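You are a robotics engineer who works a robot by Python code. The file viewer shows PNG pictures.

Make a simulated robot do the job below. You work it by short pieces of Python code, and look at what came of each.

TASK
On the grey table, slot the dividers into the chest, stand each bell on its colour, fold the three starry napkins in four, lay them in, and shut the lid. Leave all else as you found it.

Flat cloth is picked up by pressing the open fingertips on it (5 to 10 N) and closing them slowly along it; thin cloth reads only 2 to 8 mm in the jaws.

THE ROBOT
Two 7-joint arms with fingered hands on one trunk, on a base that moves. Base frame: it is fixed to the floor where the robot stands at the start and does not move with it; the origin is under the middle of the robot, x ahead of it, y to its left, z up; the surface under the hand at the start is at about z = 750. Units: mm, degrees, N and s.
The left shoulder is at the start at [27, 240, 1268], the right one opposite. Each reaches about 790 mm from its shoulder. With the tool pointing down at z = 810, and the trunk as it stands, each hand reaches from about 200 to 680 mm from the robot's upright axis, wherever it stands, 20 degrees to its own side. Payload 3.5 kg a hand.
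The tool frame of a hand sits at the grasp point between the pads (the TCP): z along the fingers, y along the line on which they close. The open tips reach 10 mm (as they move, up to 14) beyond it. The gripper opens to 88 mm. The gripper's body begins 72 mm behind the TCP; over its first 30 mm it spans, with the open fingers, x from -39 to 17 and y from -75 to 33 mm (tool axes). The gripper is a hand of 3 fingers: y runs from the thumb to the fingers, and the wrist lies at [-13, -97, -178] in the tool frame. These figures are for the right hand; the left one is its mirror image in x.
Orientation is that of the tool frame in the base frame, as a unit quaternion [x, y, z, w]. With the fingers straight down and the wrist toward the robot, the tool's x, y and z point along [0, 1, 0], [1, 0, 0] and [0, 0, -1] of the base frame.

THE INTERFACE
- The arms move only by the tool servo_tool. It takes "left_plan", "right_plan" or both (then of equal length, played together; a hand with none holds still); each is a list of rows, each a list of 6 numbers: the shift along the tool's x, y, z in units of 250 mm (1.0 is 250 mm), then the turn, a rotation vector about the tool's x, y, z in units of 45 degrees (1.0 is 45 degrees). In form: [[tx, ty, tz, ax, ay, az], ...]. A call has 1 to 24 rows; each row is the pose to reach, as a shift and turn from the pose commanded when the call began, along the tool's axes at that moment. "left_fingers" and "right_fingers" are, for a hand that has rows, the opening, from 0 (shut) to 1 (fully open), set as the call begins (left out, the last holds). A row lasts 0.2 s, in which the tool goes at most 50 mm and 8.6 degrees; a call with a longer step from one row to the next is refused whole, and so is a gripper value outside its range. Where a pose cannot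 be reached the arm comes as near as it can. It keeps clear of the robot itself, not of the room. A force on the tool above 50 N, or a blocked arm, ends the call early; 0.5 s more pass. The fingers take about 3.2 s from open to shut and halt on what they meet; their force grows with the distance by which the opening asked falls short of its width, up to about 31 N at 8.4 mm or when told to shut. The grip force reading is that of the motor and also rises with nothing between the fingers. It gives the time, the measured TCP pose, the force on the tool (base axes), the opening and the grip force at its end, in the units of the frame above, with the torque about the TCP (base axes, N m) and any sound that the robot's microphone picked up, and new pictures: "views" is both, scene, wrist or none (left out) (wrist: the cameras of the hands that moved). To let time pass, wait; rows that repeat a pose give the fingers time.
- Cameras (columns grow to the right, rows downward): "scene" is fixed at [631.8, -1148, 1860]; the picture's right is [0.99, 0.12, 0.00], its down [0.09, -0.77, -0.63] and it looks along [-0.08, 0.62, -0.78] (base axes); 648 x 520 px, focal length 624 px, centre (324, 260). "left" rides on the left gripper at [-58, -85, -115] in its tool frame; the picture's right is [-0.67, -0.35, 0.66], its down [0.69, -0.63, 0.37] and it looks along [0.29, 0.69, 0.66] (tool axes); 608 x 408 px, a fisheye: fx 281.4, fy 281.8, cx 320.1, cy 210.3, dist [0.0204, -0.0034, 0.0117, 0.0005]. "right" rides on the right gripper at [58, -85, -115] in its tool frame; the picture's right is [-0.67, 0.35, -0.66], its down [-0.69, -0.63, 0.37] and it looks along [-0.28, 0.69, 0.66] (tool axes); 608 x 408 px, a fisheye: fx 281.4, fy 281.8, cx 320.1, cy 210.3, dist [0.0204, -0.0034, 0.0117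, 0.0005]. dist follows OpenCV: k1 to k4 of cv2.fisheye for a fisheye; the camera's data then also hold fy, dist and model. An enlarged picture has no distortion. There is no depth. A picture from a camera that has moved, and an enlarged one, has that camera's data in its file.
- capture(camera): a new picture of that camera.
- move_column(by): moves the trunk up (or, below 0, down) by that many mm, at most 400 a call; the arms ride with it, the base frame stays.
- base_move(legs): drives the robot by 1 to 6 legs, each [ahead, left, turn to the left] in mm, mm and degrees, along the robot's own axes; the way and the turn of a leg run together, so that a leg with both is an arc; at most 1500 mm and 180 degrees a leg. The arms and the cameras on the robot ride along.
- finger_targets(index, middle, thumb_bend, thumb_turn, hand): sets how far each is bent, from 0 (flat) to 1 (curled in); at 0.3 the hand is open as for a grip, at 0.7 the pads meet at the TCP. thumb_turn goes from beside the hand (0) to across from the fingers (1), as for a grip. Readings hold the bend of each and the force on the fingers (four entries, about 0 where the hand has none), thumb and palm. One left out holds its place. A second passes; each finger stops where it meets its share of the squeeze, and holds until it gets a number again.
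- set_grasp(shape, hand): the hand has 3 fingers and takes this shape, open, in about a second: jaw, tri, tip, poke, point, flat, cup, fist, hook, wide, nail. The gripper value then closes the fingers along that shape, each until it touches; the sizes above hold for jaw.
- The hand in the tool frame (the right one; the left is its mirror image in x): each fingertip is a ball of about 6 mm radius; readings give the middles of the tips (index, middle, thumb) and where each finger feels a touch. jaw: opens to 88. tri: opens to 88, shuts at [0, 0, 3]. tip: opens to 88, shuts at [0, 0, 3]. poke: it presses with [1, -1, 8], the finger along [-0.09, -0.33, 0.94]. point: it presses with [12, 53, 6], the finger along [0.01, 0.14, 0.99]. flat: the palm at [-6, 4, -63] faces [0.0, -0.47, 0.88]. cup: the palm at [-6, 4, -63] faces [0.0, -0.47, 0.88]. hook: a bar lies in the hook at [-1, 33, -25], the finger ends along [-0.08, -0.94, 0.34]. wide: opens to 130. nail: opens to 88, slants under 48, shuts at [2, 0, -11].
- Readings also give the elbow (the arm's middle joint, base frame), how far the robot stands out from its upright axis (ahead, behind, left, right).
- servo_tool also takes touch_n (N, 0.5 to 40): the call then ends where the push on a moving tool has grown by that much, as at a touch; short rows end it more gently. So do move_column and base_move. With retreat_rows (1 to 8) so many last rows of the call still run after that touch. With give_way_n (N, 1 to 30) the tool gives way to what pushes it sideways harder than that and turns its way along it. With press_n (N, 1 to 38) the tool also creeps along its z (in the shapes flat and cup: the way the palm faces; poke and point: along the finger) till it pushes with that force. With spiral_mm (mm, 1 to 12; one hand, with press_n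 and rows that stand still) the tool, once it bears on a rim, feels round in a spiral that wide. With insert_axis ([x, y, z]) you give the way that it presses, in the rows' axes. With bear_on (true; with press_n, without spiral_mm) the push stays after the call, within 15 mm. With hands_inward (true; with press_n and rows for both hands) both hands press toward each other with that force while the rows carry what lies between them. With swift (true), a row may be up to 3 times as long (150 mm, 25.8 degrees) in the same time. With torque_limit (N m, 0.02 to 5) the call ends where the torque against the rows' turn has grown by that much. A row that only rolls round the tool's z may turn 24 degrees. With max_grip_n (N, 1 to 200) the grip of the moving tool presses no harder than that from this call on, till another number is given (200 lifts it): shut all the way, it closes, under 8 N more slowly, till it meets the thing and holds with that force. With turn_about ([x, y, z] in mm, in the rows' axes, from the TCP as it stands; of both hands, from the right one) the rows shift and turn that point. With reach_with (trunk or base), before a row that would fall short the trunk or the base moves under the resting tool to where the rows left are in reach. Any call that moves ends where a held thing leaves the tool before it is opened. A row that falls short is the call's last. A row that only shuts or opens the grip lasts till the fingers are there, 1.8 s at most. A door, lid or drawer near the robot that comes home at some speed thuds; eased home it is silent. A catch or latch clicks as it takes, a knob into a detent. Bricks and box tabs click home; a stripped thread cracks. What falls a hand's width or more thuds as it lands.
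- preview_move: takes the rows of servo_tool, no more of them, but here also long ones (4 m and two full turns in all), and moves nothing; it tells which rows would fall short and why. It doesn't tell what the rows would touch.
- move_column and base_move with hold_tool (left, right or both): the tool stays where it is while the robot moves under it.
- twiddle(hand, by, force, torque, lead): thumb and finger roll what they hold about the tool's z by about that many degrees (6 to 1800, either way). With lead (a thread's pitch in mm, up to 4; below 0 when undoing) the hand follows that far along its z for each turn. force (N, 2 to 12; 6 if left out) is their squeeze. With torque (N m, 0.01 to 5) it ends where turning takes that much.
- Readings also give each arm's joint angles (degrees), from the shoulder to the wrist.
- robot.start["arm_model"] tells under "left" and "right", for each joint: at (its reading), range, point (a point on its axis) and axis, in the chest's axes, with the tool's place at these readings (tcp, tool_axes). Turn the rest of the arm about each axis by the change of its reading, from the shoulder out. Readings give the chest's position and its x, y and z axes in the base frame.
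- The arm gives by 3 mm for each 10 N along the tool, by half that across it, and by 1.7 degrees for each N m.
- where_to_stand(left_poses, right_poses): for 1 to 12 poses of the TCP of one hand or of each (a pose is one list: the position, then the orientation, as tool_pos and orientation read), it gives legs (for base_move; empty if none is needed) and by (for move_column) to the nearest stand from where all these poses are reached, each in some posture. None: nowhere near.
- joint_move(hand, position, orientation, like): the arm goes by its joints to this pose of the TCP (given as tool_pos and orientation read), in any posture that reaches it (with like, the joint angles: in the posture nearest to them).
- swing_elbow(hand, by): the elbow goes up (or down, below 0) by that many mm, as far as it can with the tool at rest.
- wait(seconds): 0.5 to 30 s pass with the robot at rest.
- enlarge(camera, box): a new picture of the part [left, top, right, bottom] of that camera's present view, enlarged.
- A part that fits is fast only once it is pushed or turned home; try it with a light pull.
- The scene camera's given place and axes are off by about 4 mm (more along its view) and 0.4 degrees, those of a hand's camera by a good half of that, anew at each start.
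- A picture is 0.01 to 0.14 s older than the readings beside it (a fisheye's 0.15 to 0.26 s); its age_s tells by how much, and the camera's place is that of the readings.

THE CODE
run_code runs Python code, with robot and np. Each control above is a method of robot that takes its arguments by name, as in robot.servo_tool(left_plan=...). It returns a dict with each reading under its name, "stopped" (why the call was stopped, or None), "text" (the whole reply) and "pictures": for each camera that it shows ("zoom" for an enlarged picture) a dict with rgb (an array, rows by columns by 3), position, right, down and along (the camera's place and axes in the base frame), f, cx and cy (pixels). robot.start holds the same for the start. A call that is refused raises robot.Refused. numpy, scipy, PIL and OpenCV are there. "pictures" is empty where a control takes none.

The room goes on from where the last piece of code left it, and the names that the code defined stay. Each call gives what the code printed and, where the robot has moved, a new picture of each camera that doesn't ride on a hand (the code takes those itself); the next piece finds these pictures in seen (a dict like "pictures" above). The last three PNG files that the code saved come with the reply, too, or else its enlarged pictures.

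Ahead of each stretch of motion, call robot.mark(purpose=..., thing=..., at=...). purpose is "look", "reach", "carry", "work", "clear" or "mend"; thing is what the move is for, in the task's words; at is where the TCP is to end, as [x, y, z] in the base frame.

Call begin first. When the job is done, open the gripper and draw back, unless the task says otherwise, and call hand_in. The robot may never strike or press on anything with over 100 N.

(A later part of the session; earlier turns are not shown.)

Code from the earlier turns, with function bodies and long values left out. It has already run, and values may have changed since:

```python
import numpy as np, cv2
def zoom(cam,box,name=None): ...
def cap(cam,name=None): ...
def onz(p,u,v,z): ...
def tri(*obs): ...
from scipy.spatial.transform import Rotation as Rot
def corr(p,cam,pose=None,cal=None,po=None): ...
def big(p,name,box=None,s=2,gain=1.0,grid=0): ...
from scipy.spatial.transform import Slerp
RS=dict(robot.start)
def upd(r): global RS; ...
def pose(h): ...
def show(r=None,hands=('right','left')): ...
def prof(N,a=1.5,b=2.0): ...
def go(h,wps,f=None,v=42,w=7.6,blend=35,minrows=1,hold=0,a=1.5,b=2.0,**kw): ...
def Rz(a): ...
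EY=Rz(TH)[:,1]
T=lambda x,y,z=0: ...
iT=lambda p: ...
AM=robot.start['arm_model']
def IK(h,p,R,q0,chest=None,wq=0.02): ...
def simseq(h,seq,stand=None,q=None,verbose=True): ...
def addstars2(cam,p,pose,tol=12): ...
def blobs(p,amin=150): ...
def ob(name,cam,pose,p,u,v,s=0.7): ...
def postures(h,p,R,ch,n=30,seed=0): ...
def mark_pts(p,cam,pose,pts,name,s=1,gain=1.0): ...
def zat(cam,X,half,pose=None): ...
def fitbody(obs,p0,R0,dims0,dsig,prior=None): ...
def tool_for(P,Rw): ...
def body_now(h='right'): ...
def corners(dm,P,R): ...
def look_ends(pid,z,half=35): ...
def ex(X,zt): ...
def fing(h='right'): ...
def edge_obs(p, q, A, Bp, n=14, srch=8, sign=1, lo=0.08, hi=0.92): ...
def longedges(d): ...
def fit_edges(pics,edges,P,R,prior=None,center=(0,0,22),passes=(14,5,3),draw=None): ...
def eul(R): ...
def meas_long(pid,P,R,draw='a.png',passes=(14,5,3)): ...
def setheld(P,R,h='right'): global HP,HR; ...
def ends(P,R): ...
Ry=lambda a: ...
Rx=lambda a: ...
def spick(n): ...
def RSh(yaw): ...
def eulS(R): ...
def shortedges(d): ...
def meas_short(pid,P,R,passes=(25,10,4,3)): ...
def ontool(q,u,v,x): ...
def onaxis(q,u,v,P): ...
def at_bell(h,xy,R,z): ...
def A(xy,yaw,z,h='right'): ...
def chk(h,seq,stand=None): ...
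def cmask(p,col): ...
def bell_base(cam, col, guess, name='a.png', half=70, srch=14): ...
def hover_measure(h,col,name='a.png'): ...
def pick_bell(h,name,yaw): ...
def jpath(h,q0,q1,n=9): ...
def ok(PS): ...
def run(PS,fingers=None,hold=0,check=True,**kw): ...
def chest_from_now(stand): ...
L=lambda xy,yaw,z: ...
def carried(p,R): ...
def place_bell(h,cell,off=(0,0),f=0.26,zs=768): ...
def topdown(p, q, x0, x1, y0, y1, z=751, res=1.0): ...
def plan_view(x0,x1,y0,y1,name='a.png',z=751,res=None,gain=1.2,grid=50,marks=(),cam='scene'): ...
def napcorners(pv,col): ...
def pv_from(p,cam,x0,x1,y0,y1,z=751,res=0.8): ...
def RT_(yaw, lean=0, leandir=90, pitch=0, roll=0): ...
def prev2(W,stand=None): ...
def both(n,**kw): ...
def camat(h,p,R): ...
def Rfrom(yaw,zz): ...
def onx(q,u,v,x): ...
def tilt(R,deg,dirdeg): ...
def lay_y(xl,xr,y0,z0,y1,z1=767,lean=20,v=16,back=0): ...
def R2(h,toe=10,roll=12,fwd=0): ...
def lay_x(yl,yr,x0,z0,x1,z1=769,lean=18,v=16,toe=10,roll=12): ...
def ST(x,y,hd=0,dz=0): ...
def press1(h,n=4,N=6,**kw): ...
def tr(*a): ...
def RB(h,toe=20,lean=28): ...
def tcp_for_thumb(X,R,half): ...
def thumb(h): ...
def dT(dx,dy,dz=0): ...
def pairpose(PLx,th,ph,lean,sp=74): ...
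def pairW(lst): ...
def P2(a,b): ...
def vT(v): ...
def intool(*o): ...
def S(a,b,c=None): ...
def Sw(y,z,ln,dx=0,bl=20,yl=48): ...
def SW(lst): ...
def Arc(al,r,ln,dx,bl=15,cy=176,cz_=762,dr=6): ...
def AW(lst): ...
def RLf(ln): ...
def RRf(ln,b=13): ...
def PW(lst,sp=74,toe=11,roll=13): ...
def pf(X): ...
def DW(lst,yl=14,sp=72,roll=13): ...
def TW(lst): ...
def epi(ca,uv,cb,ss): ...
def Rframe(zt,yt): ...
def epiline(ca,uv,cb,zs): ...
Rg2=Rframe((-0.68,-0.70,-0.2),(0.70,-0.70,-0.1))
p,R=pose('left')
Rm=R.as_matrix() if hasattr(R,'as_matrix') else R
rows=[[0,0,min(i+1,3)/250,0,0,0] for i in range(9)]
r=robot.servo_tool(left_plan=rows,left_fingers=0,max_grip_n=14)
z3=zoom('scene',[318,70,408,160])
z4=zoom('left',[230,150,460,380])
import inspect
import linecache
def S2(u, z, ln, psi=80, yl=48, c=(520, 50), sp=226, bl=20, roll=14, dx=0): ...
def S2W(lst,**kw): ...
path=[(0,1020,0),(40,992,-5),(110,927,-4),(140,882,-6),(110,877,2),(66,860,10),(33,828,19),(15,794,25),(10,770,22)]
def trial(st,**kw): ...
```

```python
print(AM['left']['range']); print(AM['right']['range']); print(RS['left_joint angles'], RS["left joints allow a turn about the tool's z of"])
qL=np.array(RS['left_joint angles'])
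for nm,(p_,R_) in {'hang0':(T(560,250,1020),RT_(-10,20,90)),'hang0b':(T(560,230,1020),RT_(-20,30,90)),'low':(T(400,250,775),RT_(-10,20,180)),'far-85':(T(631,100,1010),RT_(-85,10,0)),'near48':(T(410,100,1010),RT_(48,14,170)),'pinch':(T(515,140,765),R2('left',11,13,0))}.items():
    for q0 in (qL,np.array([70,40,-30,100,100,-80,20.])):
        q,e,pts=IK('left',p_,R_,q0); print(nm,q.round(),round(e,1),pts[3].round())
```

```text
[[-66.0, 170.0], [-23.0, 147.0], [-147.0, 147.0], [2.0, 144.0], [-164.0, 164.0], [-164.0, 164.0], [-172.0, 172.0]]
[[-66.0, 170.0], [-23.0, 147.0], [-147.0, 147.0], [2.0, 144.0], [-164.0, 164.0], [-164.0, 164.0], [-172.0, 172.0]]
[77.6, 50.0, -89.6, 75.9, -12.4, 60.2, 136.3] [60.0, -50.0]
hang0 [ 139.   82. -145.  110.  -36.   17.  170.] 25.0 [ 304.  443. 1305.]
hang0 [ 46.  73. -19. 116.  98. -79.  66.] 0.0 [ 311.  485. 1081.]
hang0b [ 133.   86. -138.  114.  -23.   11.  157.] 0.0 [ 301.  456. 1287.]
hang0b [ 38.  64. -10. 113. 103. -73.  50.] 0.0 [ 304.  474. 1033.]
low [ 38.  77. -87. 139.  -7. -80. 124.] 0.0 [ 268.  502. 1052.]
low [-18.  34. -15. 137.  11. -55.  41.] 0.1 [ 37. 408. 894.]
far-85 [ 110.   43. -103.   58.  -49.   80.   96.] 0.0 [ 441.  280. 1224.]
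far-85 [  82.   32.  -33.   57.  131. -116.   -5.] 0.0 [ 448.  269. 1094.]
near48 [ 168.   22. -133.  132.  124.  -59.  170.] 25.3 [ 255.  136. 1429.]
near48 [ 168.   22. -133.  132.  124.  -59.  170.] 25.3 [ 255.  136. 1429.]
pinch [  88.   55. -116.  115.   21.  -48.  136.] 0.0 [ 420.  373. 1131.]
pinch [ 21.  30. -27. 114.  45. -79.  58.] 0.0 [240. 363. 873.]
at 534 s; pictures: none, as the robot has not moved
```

```python
from scipy.interpolate import PchipInterpolator
from scipy.spatial.transform import RotationSpline
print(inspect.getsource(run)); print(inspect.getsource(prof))
def sync(W,v=20,w=7,a=1.5,b=2.0,starts=None):
    # both hands through their waypoints on a common clock
    K={h:[(starts[h] if starts else pose(h))]+[(q[0],q[1]) for q in W[h]] for h in W}
    n=len(next(iter(K.values()))); d=[0]
    for i in range(1,n):
        c=0
        for h in K:
            c=max(c,np.linalg.norm(K[h][i][0]-K[h][i-1][0])/v,np.degrees(Rot.from_matrix(K[h][i][1]@K[h][i-1][1].T).magnitude())/w)
        d.append(d[-1]+max(c,1e-3))
    d=np.array(d); N=1
    while prof(N,a,b)[-1]<d[-1]: N+=1
    s=prof(N,a,b); s=np.clip(s/s[-1]*d[-1],0,d[-1]); out={}
    for h in K:
        Pp=PchipInterpolator(d,np.array([q[0] for q in K[h]])); sl=Slerp(d,Rot.from_matrix([q[1] for q in K[h]]))
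        out[h]=[(Pp(t),sl(t).as_matrix()) for t in s]
    return out
Wsp={'right':[(T(490,20,1112),RT_(55,18,245)),(T(475,50,1108),RT_(30,16,235)),(T(460,75,1072),RT_(8,16,225)),(T(452,92,1028),RT_(-8,16,225))],
     'left':[(T(578,108,934),RT_(-45,68,45)),(T(603,178,981),RT_(-46,52,45)),(T(611,226,1007),RT_(-48,38,45)),(T(610,250,1028),RT_(-50,28,45))]}
EU=np.array([.7071,-.7071]); EX=np.array([.7071,.7071])
def S3(u,z,ln,k_=0,c=(531,171),sp=224,dx=0,du=0):
    # k_ 0..1: from hang pose to laid pose
    m=np.array(c)+u*EU+dx*EX; l=m+EX*sp/2+du*EU; r_=m-EX*sp/2-du*EU
    RL=tilt(RT_(-50-20*k_,28-14*k_,45),ln,135); RR=tilt(RT_(-8+6*k_,16-2*k_,225),ln*0.8,135)
    return {'left':(T(l[0],l[1],z),RL),'right':(T(r_[0],r_[1],z),RR)}
def S3W(lst,**kw):
    ps=[S3(*a,**kw) for a in lst]; return {h:[q[h] for q in ps] for h in ('left','right')}
Wl=S3W([(0,1008,-2),(38,992,-5),(110,927,-4),(148,877,-6),(112,877,2,.3),(66,860,10,.6),(33,828,16,.8),(15,794,20,1),(8,770,20,1)])
def RP(h,psi,toe=11,roll=13,fwd=0): return Rz(psi)@R2(h,toe,roll,fwd)
Wp={'left':[(T(560,160,850),RP('left',20)),(T(558,142,765),RP('left',45)),(T(558,142,900),RP('left',45))],'right':[(T(560,60,850),RP('right',20)),(T(609,91,765),RP('right',45)),(T(609,91,900),RP('right',45))]}
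print(prev2({h:Wsp[h]+Wl[h]+Wp[h] for h in Wsp}))
for h in Wsp: simseq(h,Wsp[h]+Wl[h]+Wp[h])
```

```text
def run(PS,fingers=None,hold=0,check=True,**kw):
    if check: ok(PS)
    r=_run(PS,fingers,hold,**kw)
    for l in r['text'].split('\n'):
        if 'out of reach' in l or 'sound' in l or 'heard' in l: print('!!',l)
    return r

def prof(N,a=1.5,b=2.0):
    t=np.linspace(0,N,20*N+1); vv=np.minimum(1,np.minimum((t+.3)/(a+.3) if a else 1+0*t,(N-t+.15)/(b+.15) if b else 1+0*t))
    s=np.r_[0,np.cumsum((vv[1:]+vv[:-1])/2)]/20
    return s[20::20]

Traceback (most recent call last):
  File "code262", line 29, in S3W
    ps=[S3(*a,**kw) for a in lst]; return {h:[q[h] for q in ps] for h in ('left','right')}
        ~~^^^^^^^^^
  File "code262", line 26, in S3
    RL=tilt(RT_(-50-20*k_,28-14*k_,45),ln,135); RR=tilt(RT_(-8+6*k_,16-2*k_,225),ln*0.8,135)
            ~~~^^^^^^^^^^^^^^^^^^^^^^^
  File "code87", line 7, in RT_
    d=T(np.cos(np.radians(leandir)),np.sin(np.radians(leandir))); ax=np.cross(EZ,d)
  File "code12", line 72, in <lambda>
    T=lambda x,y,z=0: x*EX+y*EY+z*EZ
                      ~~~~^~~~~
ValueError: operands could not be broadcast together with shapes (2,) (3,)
at 534 s; pictures: none, as the robot has not moved
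```

```python
src=''.join(linecache.cache['code12'][2]); print([l for l in src.split('\n') if 'EX' in l or 'EY' in l])
import re
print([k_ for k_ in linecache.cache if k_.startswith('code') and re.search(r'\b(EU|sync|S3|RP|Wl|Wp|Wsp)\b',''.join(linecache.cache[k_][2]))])
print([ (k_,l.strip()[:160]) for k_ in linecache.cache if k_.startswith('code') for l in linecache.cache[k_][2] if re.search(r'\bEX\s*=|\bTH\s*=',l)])
EX=np.array([EY[1],-EY[0],0.]); print(EX,EY,T(100,0),iT(pose('right')[0]))
```

```text
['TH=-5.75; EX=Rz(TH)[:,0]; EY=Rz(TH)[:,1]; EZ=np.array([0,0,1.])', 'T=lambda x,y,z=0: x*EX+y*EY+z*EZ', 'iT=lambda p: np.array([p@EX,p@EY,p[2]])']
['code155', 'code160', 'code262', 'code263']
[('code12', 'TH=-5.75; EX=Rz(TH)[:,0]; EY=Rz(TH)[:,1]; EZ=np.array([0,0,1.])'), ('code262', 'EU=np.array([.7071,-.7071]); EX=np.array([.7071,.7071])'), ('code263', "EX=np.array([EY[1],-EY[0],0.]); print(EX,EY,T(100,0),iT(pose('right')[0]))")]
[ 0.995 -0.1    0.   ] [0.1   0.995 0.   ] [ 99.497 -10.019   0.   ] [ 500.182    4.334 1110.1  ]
at 534 s; pictures: none, as the robot has not moved
```

```python
EU2=np.array([.7071,-.7071]); EX2=np.array([.7071,.7071])
def S3(u,z,ln,k_=0,c=(531,171),sp=224,dx=0,du=0):
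    m=np.array(c)+u*EU2+dx*EX2; l=m+EX2*sp/2+du*EU2; r_=m-EX2*sp/2-du*EU2
    RL=tilt(RT_(-50-20*k_,28-14*k_,45),ln,135); RR=tilt(RT_(-8+6*k_,16-2*k_,225),ln*0.8,135)
    return {'left':(T(l[0],l[1],z),RL),'right':(T(r_[0],r_[1],z),RR)}
Wl=S3W([(0,1008,-2),(38,992,-5),(110,927,-4),(148,877,-6),(112,877,2,.3),(66,860,10,.6),(33,828,16,.8),(15,794,20,1),(8,770,20,1)])
def RP(h,psi,toe=11,roll=13,fwd=0): return Rz(psi)@R2(h,toe,roll,fwd)
Wp={'left':[(T(560,160,850),RP('left',20)),(T(558,142,765),RP('left',45)),(T(558,142,900),RP('left',45))],'right':[(T(560,60,850),RP('right',20)),(T(609,91,765),RP('right',45)),(T(609,91,900),RP('right',45))]}
print(prev2({h:Wsp[h]+Wl[h]+Wp[h] for h in Wsp}))
for h in Wsp: simseq(h,Wsp[h]+Wl[h]+Wp[h])
```

```text
left hand would fall short: row 8, 9 (row 8: the arm is stretched; short by 45.0 mm and 2.0 degrees; another posture of the arm reaches the last pose; with reach_with the robot looks for a place from which the rows are in reach)
[ 490.  -29. 1112.] err 0.0/0.0 [ 77.  45. -34. 122.  95. -87.  58.] elbow [ 359. -393. 1100.]
[ 478.    2. 1108.] err 0.0/0.0 [  91.   41.  -48.  126.   89. -105.  104.] elbow [ 383. -353. 1154.]
[ 465.   29. 1072.] err 0.0/0.0 [ 103.   34.  -65.  125.   93. -121.  146.] elbow [ 398. -296. 1196.]
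[ 459.   46. 1028.] err 0.1/0.1 [ 120.   28.  -86.  121.   97. -110.  170.] elbow [ 385. -240. 1267.]
[ 459.   46. 1008.] err 0.3/0.3 [ 135.   26. -102.  121.   91.  -87.  170.] elbow [ 353. -209. 1328.]
[483.  17. 992.] err 0.0/0.0 [ 129.   32. -104.  122.   84.  -83.  166.] elbow [ 365. -249. 1308.]
[528. -39. 927.] err 0.0/0.0 [ 118.   37. -111.  119.   67.  -78.  162.] elbow [ 383. -294. 1254.]
[552. -69. 877.] err 0.0/0.0 [ 109.   39. -114.  114.   56.  -71.  159.] elbow [ 389. -318. 1214.]
[530. -41. 877.] err 0.0/0.0 [ 112.   31. -114.  116.   60.  -84.  166.] elbow [ 398. -276. 1215.]
[500.  -5. 860.] err 0.0/0.0 [ 105.   22. -108.  115.   65. -103.  170.] elbow [ 408. -242. 1167.]
[480.  21. 828.] err 0.0/0.0 [  92.   15. -103.  110.   65. -120.  170.] elbow [ 403. -224. 1093.]
[468.  34. 794.] err 0.0/0.0 [  87.    9. -105.  104.   63. -124.  170.] elbow [ 393. -202. 1058.]
[464.  40. 770.] err 0.0/0.0 [  85.    7. -107.  100.   60. -122.  170.] elbow [ 387. -193. 1042.]
[563.   4. 850.] err 0.0/0.0 [ 108.   33. -115.   97.   49.  -29.  108.] elbow [ 399. -291. 1196.]
[615.  30. 765.] err 0.0/0.0 [ 103.    9. -139.   54.   32.   24.   96.] elbow [ 404. -189. 1126.]
[615.  30. 900.] err 0.0/0.0 [ 123.   16. -141.   70.   33.   27.  103.] elbow [ 391. -192. 1245.]
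[586.  50. 934.] err 0.0/0.0 [ 81.  51. -91.  64. -21.  73. 127.] elbow [ 425.  357. 1104.]
[618. 117. 981.] err 0.0/0.0 [ 91.  60. -94.  65. -31.  77. 125.] elbow [ 414.  383. 1160.]
[ 631.  164. 1007.] err 0.0/0.0 [ 97.  66. -96.  67. -39.  76. 122.] elbow [ 397.  402. 1194.]
[ 632.  188. 1028.] err 0.0/0.0 [101.  71. -97.  72. -45.  74. 121.] elbow [ 381.  417. 1217.]
[ 632.  188. 1008.] err 0.0/0.0 [100.  70. -98.  71. -45.  73. 121.] elbow [ 386.  412. 1210.]
[656. 158. 992.] err 0.0/0.0 [ 100.   60. -100.   61.  -46.   76.  122.] elbow [ 414.  373. 1199.]
[702. 103. 927.] err 0.0/0.0 [ 93.  39. -98.  33. -45.  81. 113.] elbow [ 450.  284. 1136.]
[726.  73. 877.] err 15.7/15.7 [ 88.  24. -93.  11. -51.  84. 109.] elbow [ 448.  216. 1089.]
[703. 101. 877.] err 0.0/0.0 [ 85.  38. -88.  33. -48.  76. 101.] elbow [ 445.  289. 1097.]
[674. 137. 860.] err 0.0/0.0 [ 77.  52. -81.  54. -44.  64.  92.] elbow [ 417.  367. 1089.]
[653. 162. 828.] err 0.0/0.0 [ 68.  56. -75.  60. -41.  61.  79.] elbow [ 394.  398. 1064.]
[642. 176. 794.] err 0.0/0.0 [ 61.  55. -71.  59. -40.  62.  66.] elbow [ 380.  405. 1040.]
[637. 182. 770.] err 0.0/0.0 [ 59.  53. -71.  55. -40.  63.  63.] elbow [ 378.  399. 1026.]
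[573. 103. 850.] err 0.0/0.0 [  91.   61. -102.  118.   50.  -66.  136.] elbow [ 410.  390. 1161.]
[569.  85. 765.] err 0.0/0.0 [  81.   43. -102.  106.   57.  -91.  168.] elbow [ 434.  324. 1084.]
[569.  85. 900.] err 0.0/0.0 [ 96.  53. -96. 119.  77. -99. 165.] elbow [ 431.  346. 1175.]
at 534 s; pictures: scene
```

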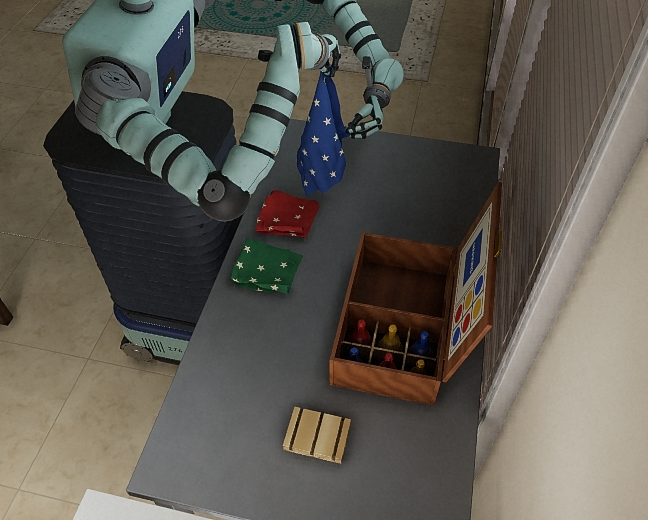

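```python
def S3(u,z,ln,k_=0,c=(531,171),sp=224,dx=0,du=0):
    m=np.array(c)+u*EU2+dx*EX2; l=m+EX2*sp/2+du*EU2; r_=m-EX2*sp/2-du*EU2
    RL=tilt(RT_(-50-20*k_,20-6*k_,45),ln,135); RR=tilt(RT_(-5+5*k_,16-2*k_,225),ln*0.8,135)
    return {'left':(T(l[0],l[1],z),RL),'right':(T(r_[0],r_[1],z),RR)}
Wl=S3W([(0,1008,-2),(38,992,-5),(110,927,-4),(148,877,-6),(112,877,2,.3),(66,860,10,.6),(33,828,16,.8),(15,794,20,1),(8,770,20,1)])
for sx,sy in ((62,75),(70,95),(55,95)):
    ddx,ddy=sx-44,sy-10
    Wsp={'right':[(T(495+ddx*.5,5+ddy,1112),RT_(55,18,245)),(T(475,10+ddy,1108),RT_(30,16,235)),(T(460,90,1072),RT_(8,16,225)),(T(452,92,1028),RT_(-5,16,225))],
     'left':[(T(583+ddx*.5,93+ddy,934),RT_(-45,64,45)),(T(603,138+ddy,981),RT_(-46,48,45)),(T(611,241,1007),RT_(-48,34,45)),(T(610,250,1028),RT_(-50,24,45))]}
    st=ST(sx,sy); print(sx,sy,prev2({h:Wsp[h]+Wl[h]+Wp[h] for h in Wsp},st))
    if sx==70:
        for h in Wsp: simseq(h,Wsp[h]+Wl[h]+Wp[h],st)
```

```text
62 75 every row is in reach
70 95 every row is in reach
[ 514.   39. 1112.] err 0.0/0.0 [ 76.  48. -32. 125.  97. -87.  58.] elbow [ 383. -325. 1100.]
[ 482.   47. 1108.] err 0.0/0.0 [  90.   49.  -45.  135.   93. -104.  106.] elbow [ 396. -310. 1162.]
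[ 467.   43. 1072.] err 0.0/0.0 [ 101.   47.  -63.  140.   97. -120.  148.] elbow [ 406. -280. 1208.]
[ 459.   46. 1028.] err 1.2/1.2 [ 127.   44.  -94.  140.   91. -100.  170.] elbow [ 385. -227. 1312.]
[ 459.   46. 1008.] err 3.4/3.4 [ 114.   43.  -87.  140.   90. -110.  170.] elbow [ 408. -245. 1252.]
[483.  17. 992.] err 0.0/0.0 [ 106.   50.  -86.  140.   81. -104.  162.] elbow [ 397. -289. 1224.]
[528. -39. 927.] err 0.0/0.0 [ 93.  58. -91. 134.  60. -90. 147.] elbow [ 373. -341. 1171.]
[552. -69. 877.] err 0.0/0.0 [ 86.  61. -93. 127.  48. -78. 140.] elbow [ 359. -359. 1143.]
[530. -41. 877.] err 0.0/0.0 [ 86.  53. -95. 131.  50. -95. 148.] elbow [ 382. -331. 1129.]
[500.  -5. 860.] err 0.0/0.0 [  84.   41.  -96.  132.   54. -115.  159.] elbow [ 406. -284. 1093.]
[480.  21. 828.] err 0.0/0.0 [  78.   31.  -99.  127.   55. -129.  165.] elbow [ 410. -245. 1048.]
[468.  34. 794.] err 0.0/0.0 [  74.   25. -103.  122.   52. -134.  167.] elbow [ 404. -220. 1016.]
[464.  40. 770.] err 0.0/0.0 [  73.   23. -105.  118.   49. -132.  167.] elbow [ 401. -210. 1004.]
[563.   4. 850.] err 0.0/0.0 [ 106.   48. -117.  111.   37.  -29.  112.] elbow [ 404. -286. 1204.]
[615.  30. 765.] err 0.0/0.0 [ 100.   28. -128.   74.   20.   14.   94.] elbow [ 436. -207. 1142.]
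[615.  30. 900.] err 0.0/0.0 [ 121.   34. -135.   88.   22.   19.  102.] elbow [ 415. -204. 1262.]
[611. 117. 934.] err 0.0/0.0 [ 83.  53. -91.  71. -21.  65. 130.] elbow [ 459.  444. 1115.]
[622. 161. 981.] err 0.0/0.0 [ 94.  63. -96.  80. -30.  61. 134.] elbow [ 442.  475. 1178.]
[ 632.  179. 1007.] err 0.0/0.0 [102.  67. -99.  85. -38.  57. 137.] elbow [ 429.  482. 1215.]
[ 632.  188. 1028.] err 0.0/0.0 [ 109.   70. -102.   90.  -45.   54.  140.] elbow [ 417.  487. 1241.]
[ 632.  188. 1008.] err 0.0/0.0 [ 110.   69. -105.   91.  -49.   51.  143.] elbow [ 420.  481. 1244.]
[656. 158. 992.] err 0.0/0.0 [ 109.   60. -105.   81.  -49.   53.  143.] elbow [ 447.  441. 1235.]
[702. 103. 927.] err 0.0/0.0 [ 100.   43. -102.   61.  -47.   53.  137.] elbow [ 482.  372. 1176.]
[726.  73. 877.] err 0.0/0.0 [  95.   27. -101.   36.  -47.   62.  128.] elbow [ 488.  302. 1124.]
[703. 101. 877.] err 0.0/0.0 [ 91.  42. -95.  60. -45.  48. 123.] elbow [ 482.  381. 1130.]
[674. 137. 860.] err 0.0/0.0 [ 81.  53. -87.  74. -43.  41. 110.] elbow [ 458.  444. 1108.]
[653. 162. 828.] err 0.0/0.0 [ 70.  56. -79.  78. -40.  39.  95.] elbow [ 433.  476. 1072.]
[642. 176. 794.] err 0.0/0.0 [ 61.  55. -73.  76. -39.  42.  81.] elbow [ 417.  485. 1039.]
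[637. 182. 770.] err 0.0/0.0 [ 59.  53. -73.  73. -39.  43.  77.] elbow [ 412.  482. 1024.]
[573. 103. 850.] err 0.0/0.0 [ 90.  48. -97. 119.  57. -83. 146.] elbow [ 474.  411. 1133.]
[569.  85. 765.] err 0.0/0.0 [  71.   30.  -87.  102.   61. -111.  170.] elbow [ 459.  356. 1016.]
[569.  85. 900.] err 0.1/0.1 [  57.   23.  -49.  114.   82. -160.  170.] elbow [424. 344. 954.]
55 95 every row is in reach
at 534 s; pictures: scene
```

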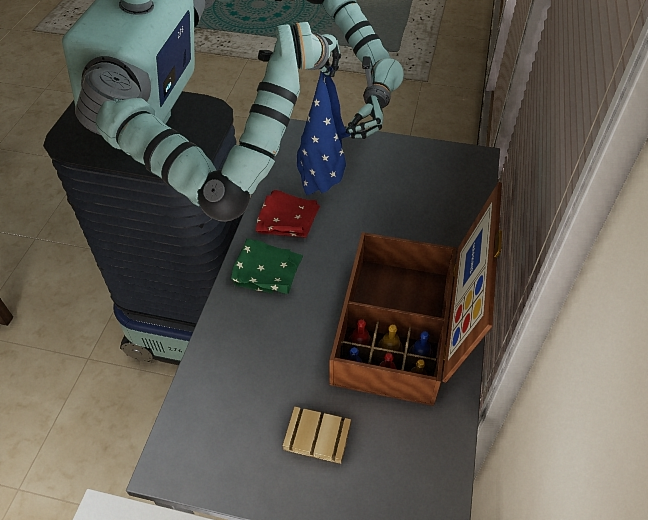

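```python
def S3(u,z,ln,k_=0,rl=20,c=(528,171),sp=224,dx=0,du=0,dzr=0):
    m=np.array(c)+u*EU2+dx*EX2; l=m+EX2*sp/2+du*EU2; r_=m-EX2*sp/2-du*EU2
    RL=tilt(RT_(-48-22*k_,rl,45),ln,135); RR=tilt(RT_(3-3*k_,16-2*k_,225),ln*0.8,135)
    return {'left':(T(l[0],l[1],z),RL),'right':(T(r_[0],r_[1],z+dzr),RR)}
Wl=S3W([(0,1008,-2,0,22),(38,992,-4,0,18),(110,927,-3,0,10),(148,877,-1,0,6),(112,877,4,.3,10),(66,860,10,.6,14),(33,828,16,.8,14),(15,794,20,1,14),(8,770,20,1,14)])
Wsp={'right':[(T(490,20,1112),RT_(55,18,245)),(T(475,50,1108),RT_(34,16,235)),(T(458,75,1072),RT_(14,16,225)),(T(449,92,1028),RT_(3,16,225))],
     'left':[(T(578,108,934),RT_(-45,66,45)),(T(602,177,981),RT_(-46,50,45)),(T(608,225,1007),RT_(-47,35,45)),(T(607,250,1028),RT_(-48,24,45))]}
print(prev2({h:Wsp[h]+Wl[h]+Wp[h] for h in Wsp}))
PS=sync(Wsp,v=17,w=6); print(len(PS['left']),[round(np.linalg.norm(a[0]-b[0])) for a,b in zip(PS['left'],PS['right'])])
```

```text
every row is in reach
17 [201, 205, 210, 214, 218, 220, 219, 219, 219, 220, 221, 222, 222, 222, 222, 223, 223]
at 534 s; pictures: scene
```

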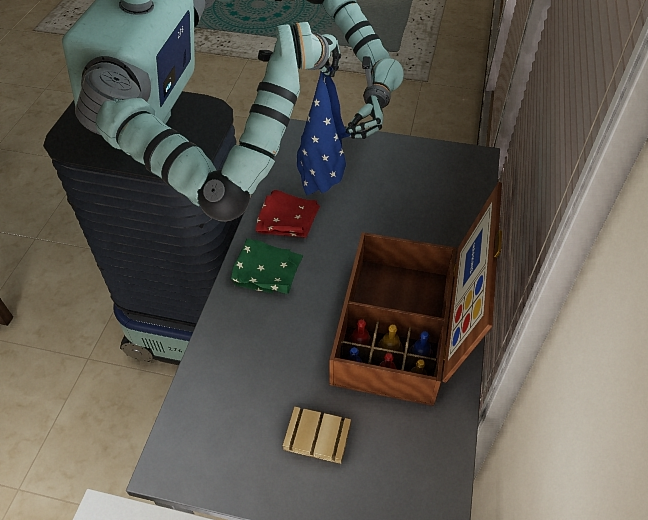

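```python
robot.mark(purpose='work',thing='blue starry napkin',at=[float(x) for x in Wsp['left'][-1][0]])
run(PS,None,3)
show(); fing('left'); fing('right')
z=zoom('scene',[270,30,430,190]); big(z,'a.png',s=1.8,gain=1.3,grid=50)
pl=cap('left'); pr=cap('right')
big(pl,'b.png',s=2,gain=1.3,grid=50); big(pr,'c.png',s=2,gain=1.3,grid=50)
```

```text
t 537.8 stopped: None base [44.9, 5.2, -5.5] chest [67.9, 4.9, 1132.9]
right [ 456.3   47.6 1028. ] yaw -3.6 z [ 0.217  0.177 -0.96 ] F [1.1, -0.6, 0.0] M [0.09, -0.03, 0.03] w 0.0 gf 14.4 elbow [401.0, -267.0, 1187.0] q [103.9, 27.7, -72.1, 124.2, 90.9, -123.6, 158.4]
left [ 629.5  188.1 1028.4] yaw -53.5 z [-0.314 -0.259 -0.913] F [-0.3, 0.8, -2.2] M [-0.36, -0.01, -0.05] w 0.0 gf 14.2 elbow [368.0, 422.0, 1227.0] q [103.9, 74.0, -98.6, 77.7, -47.5, 68.1, 127.0]
537.8 [[-5.4, 1.2, 3.3], [8.9, -5.4, 1.4], [0.6, -2.6, 3.0]] [0.1, 0.0, 0.0, 0.0, 0.1, 0.0] [None, None, [-2.6, -19.4, 10.4]] 14.2
537.8 [[5.8, 2.8, 3.5], [-9.6, -4.1, 1.8], [-0.5, -1.9, 2.2]] [0.0, 0.0, 0.0, 0.0, 0.1, 0.1] [None, None, [2.9, -22.3, 10.5]] 14.4
at 539 s; pictures: scene, a.png, b.png, c.png
```

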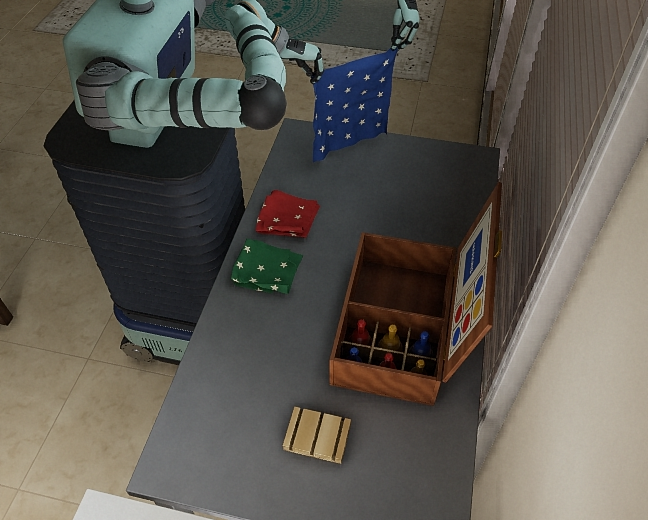

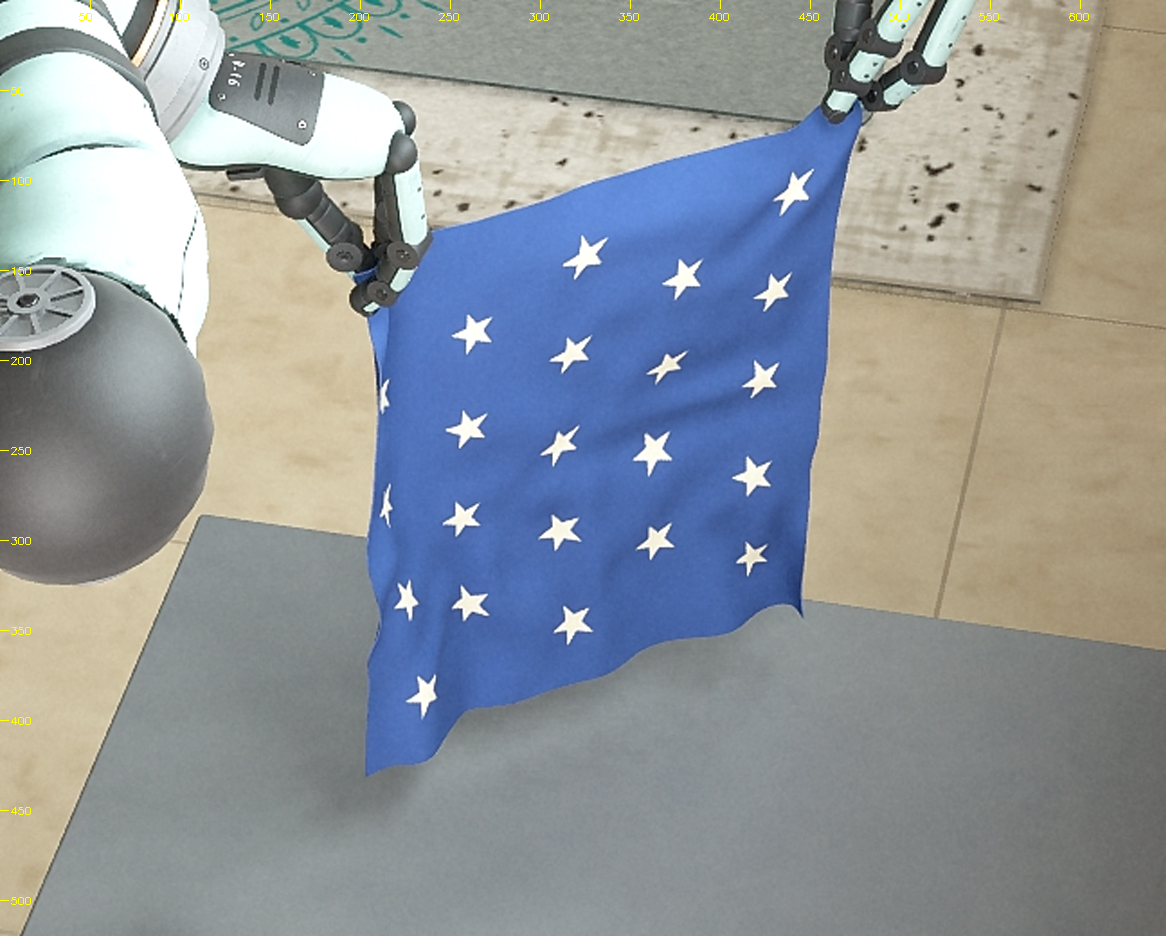

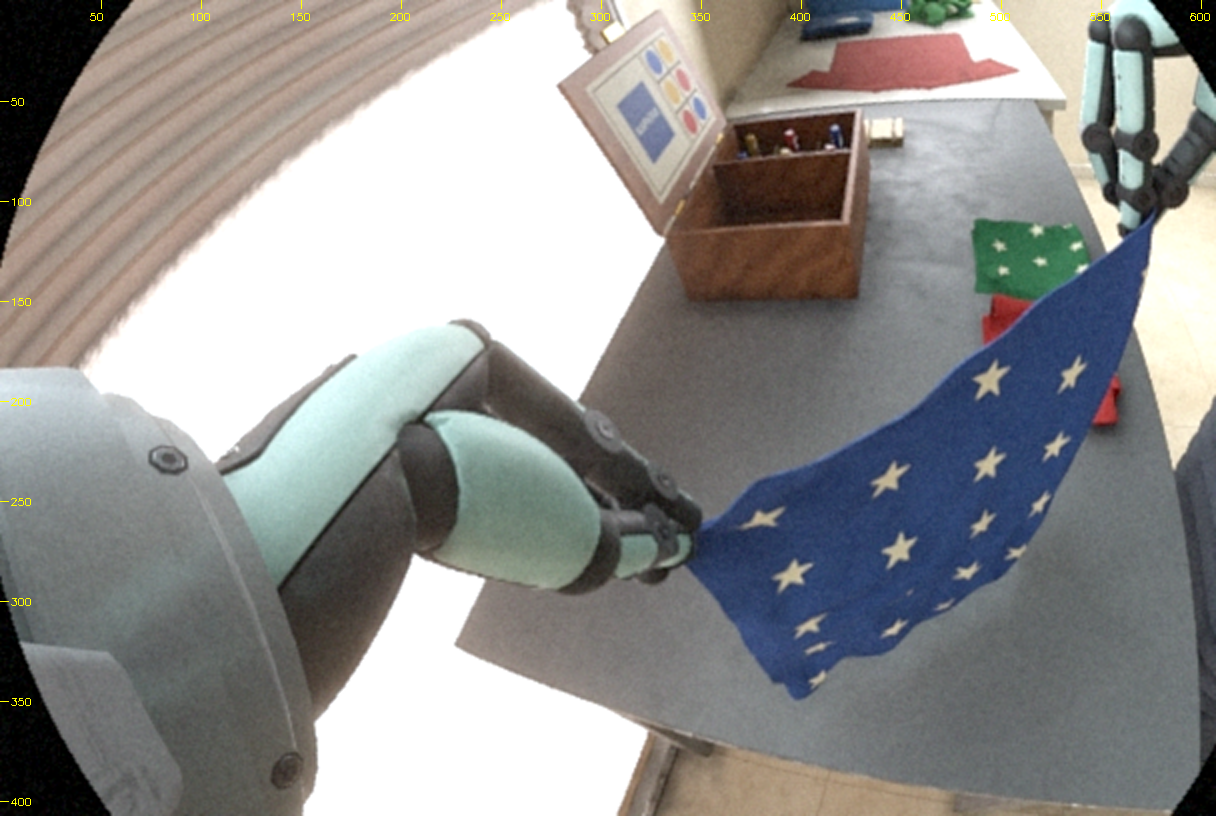

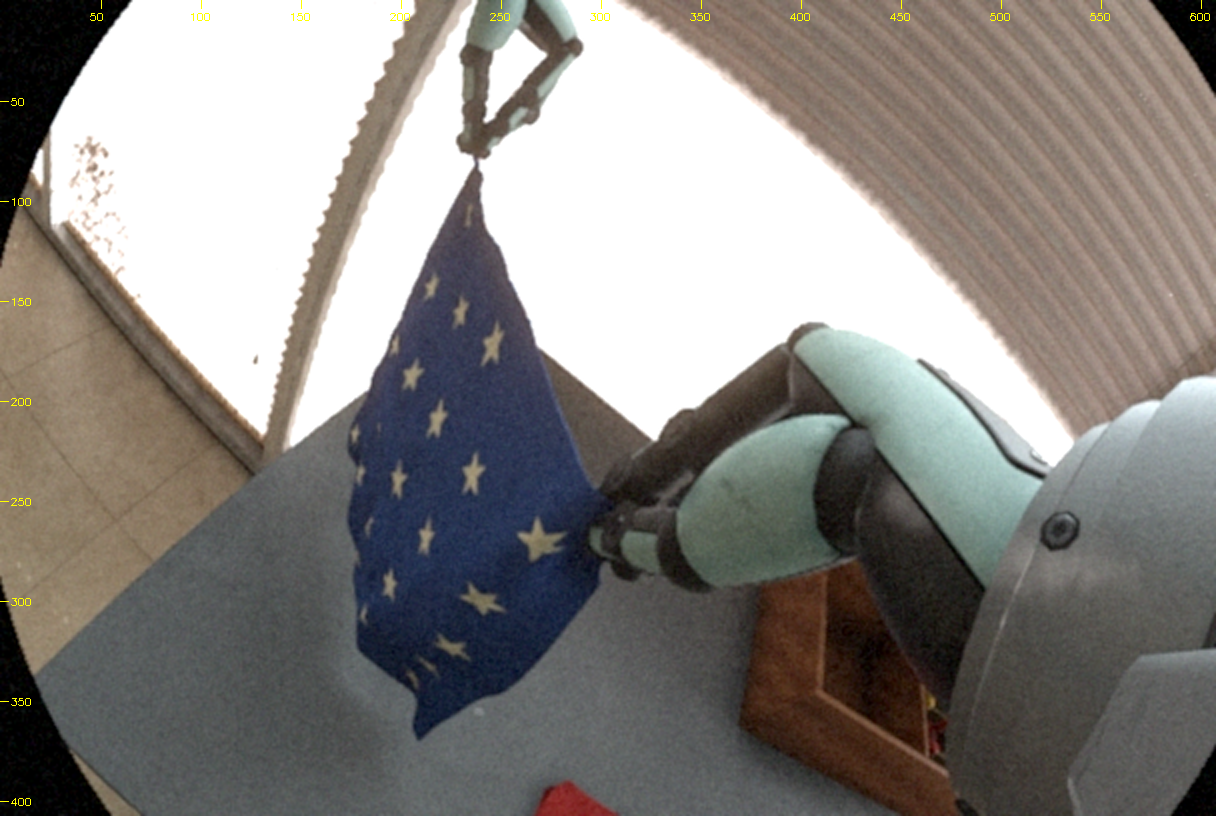

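```python
z=zoom('scene',[290,40,410,180]); pl=cap('left'); pr=cap('right')
zl=zoom('left',[360,180,560,380]); zr=zoom('right',[150,190,330,390])
big(z,'a.png',s=1.8,gain=1.3,grid=50); big(zl,'b.png',s=1.8,gain=1.3,grid=50); big(zr,'c.png',s=1.8,gain=1.6,grid=50)
```

```text
at 539 s; pictures: a.png, b.png, c.png
```

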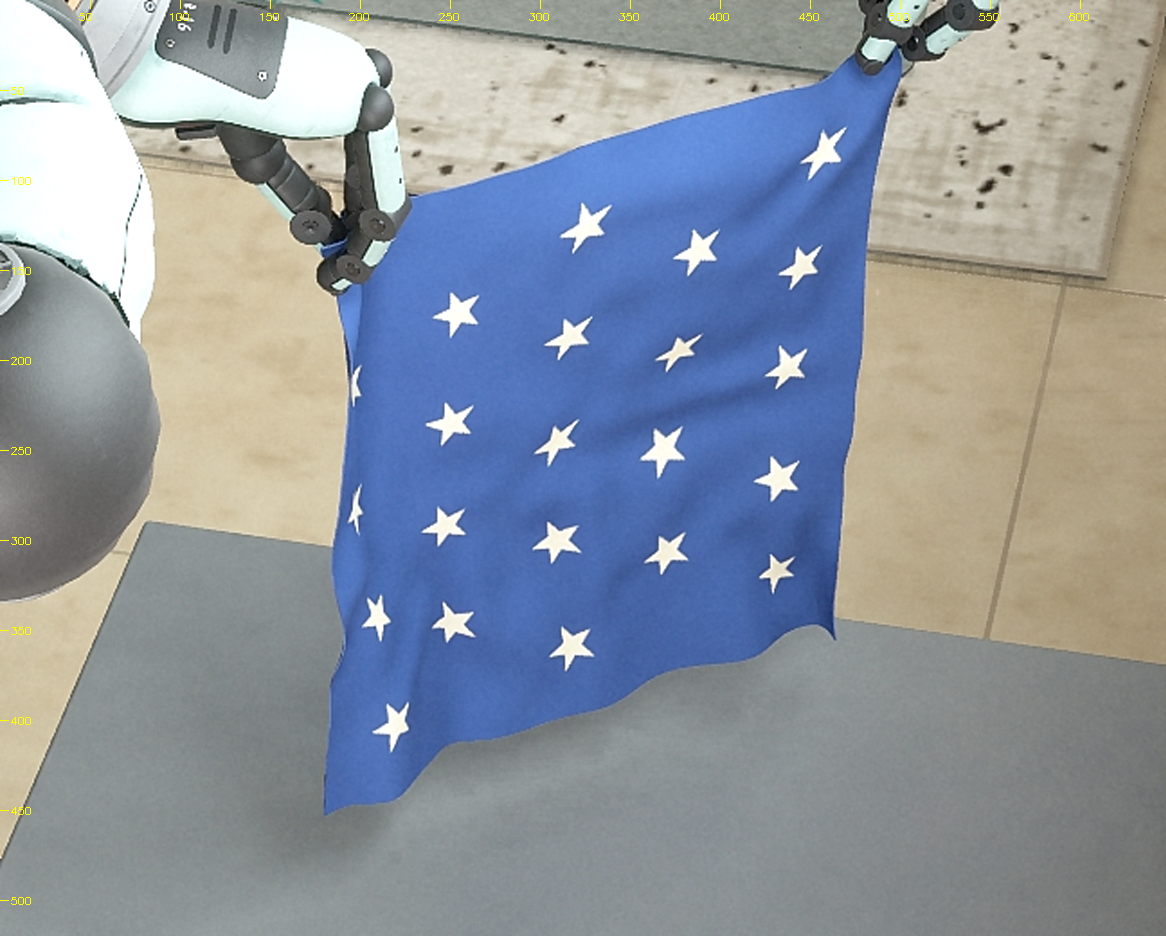

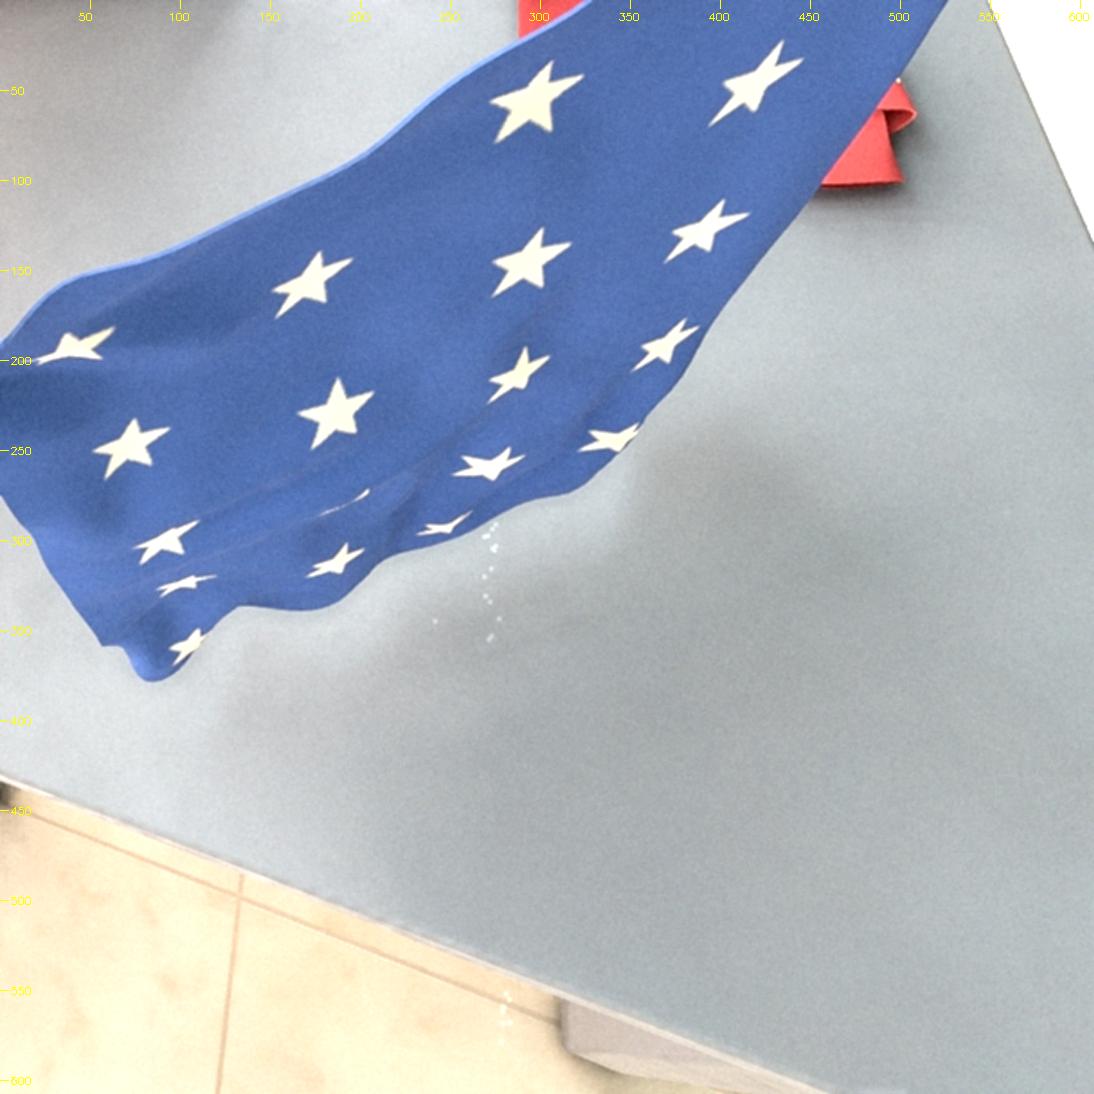

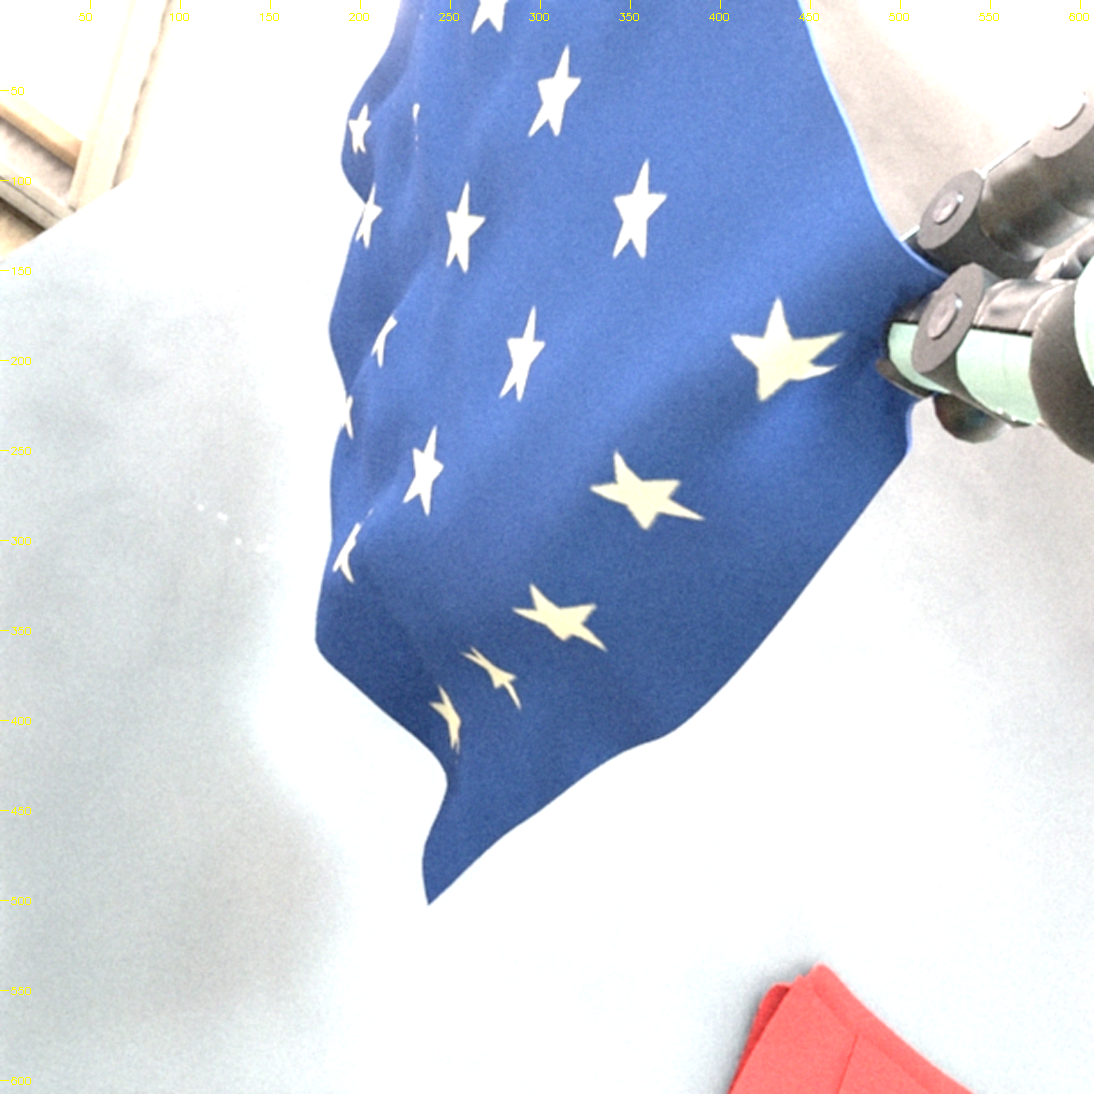

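```python
cz=corr(z,'scene'); cl=corr(zl,'left'); cr=corr(zr,'right'); f=1/1.8
def UX(P_,c=(528,171)):
    d=np.array(P_[:2])-np.array(c); return np.round([d@EU2,d@EX2,P_[2]])
def Q(a,b,cb):
    X,e=tri((cz,a[0]*f,a[1]*f),(cb,b[0]*f,b[1]*f)); return UX(iT(X)).tolist(),round(float(e[0]),1)
print('near corner',Q((324,815),(428,905),cr))
print('near col',[Q(a,b,cr) for a,b in (((393,726),(449,716)),((376,617),(497,675)),((357,510),(562,618)),((353,383),(646,494)))])
print('col2',[Q(a,b,cr) for a,b in (((453,622),(347,555)),((444,525),(424,472)),((450,423),(523,357)),((456,314),(637,211)))])
print('edge',Q((400,797),(447,780),cr),Q((445,745),(316,640),cr))
print('far corner',Q((836,640),(102,645),cl),'bulge',Q((815,624),(152,681),cl))
print('far col',[Q(a,b,cl) for a,b in (((777,572),(188,646)),((777,478),(184,584)),((786,367),(168,542)),((801,266),(131,448)),((824,152),(75,347)))])
print('col4',[Q(a,b,cl) for a,b in (((667,552),(337,562)),((679,351),(336,413)),((697,251),(312,283)))])
print('col3',[Q(a,b,cl) for a,b in (((572,647),(445,526)),((556,541),(488,465)),((557,442),(519,375)),((569,337),(531,262)),((586,225),(535,101)))])
print(UX(iT(pose('left')[0])),UX(iT(pose('right')[0])))
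```

```text
near corner ([5.0, -129.0, 786.0], 0.4)
near col [([4.0, -96.0, 815.0], 0.7), ([-2.0, -101.0, 865.0], 0.4), ([-7.0, -105.0, 912.0], 0.5), ([-13.0, -102.0, 962.0], 0.8)]
col2 [([-18.0, -57.0, 831.0], 1.6), ([-17.0, -61.0, 880.0], 0.3), ([-13.0, -61.0, 928.0], 0.1), ([-11.0, -60.0, 976.0], 0.2)]
edge ([12.0, -102.0, 787.0], 2.3) ([-13.0, -62.0, 777.0], 0.9)
far corner ([22.0, 104.0, 780.0], 3.6) bulge ([7.0, 99.0, 779.0], 0.9)
far col [([2.0, 83.0, 809.0], 0.2), ([3.0, 78.0, 857.0], 0.1), ([-1.0, 80.0, 905.0], 0.6), ([4.0, 80.0, 952.0], 0.5), ([5.0, 85.0, 999.0], 1.1)]
col4 [([-6.0, 34.0, 834.0], 0.6), ([-4.0, 33.0, 929.0], 0.3), ([3.0, 33.0, 976.0], 0.4)]
col3 [([-7.0, -8.0, 806.0], 0.2), ([-12.0, -14.0, 856.0], 0.3), ([-10.0, -16.0, 904.0], 0.4), ([-7.0, -14.0, 952.0], 0.4), ([-2.0, -12.0, 1000.0], 0.2)]
[   0.  112. 1028.] [  -1. -111. 1028.]
at 539 s; pictures: none, as the robot has not moved
```

```python
print('red corner',UX(iT(onz(cr,822*f,965*f,757))),UX(iT(onz(cr,775*f,985*f,755))))
Wl=S3W([(-16,1012,0,0,22),(-8,1001,-1,0,22),(16,995,-3,0,21),(46,986,-4,0,18),(80,964,-4,0,14),(112,928,-3,0,10),(136,893,-2,0,7)],dx=6)
PS=sync(Wl,v=15,w=6)
robot.mark(purpose='work',thing='blue starry napkin',at=[float(x) for x in Wl['left'][-1][0]])
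run(PS,None,3)
show()
z=zoom('scene',[290,70,440,210]); pl=cap('left'); pr=cap('right')
big(z,'a.png',s=1.8,gain=1.3,grid=50); big(pl,'b.png',s=2,gain=1.3,grid=50); big(pr,'c.png',s=2,gain=1.5,grid=50)
```

```text
red corner [ 118. -176.  757.] [ 104. -176.  755.]
t 543.7 stopped: None base [44.9, 5.2, -5.5] chest [68.4, 3.5, 1132.9]
right [545.1 -56.3 892.8] yaw -4.4 z [ 0.197  0.197 -0.96 ] F [0.3, -0.3, -0.6] M [0.05, 0.01, 0.16] w 0.0 gf 13.9 elbow [360.0, -378.0, 1073.0] q [77.2, 42.4, -75.6, 117.9, 53.1, -92.7, 128.0]
left [719.6  86.9 893.2] yaw -53.8 z [-0.114 -0.05  -0.992] F [-0.5, -0.3, -0.4] M [-0.07, 0.01, 0.05] w 0.0 gf 14.0 elbow [442.0, 303.0, 1159.0] q [96.3, 44.7, -100.9, 55.5, -55.2, 49.1, 132.0]
at 544 s; pictures: scene, a.png, b.png, c.png
```

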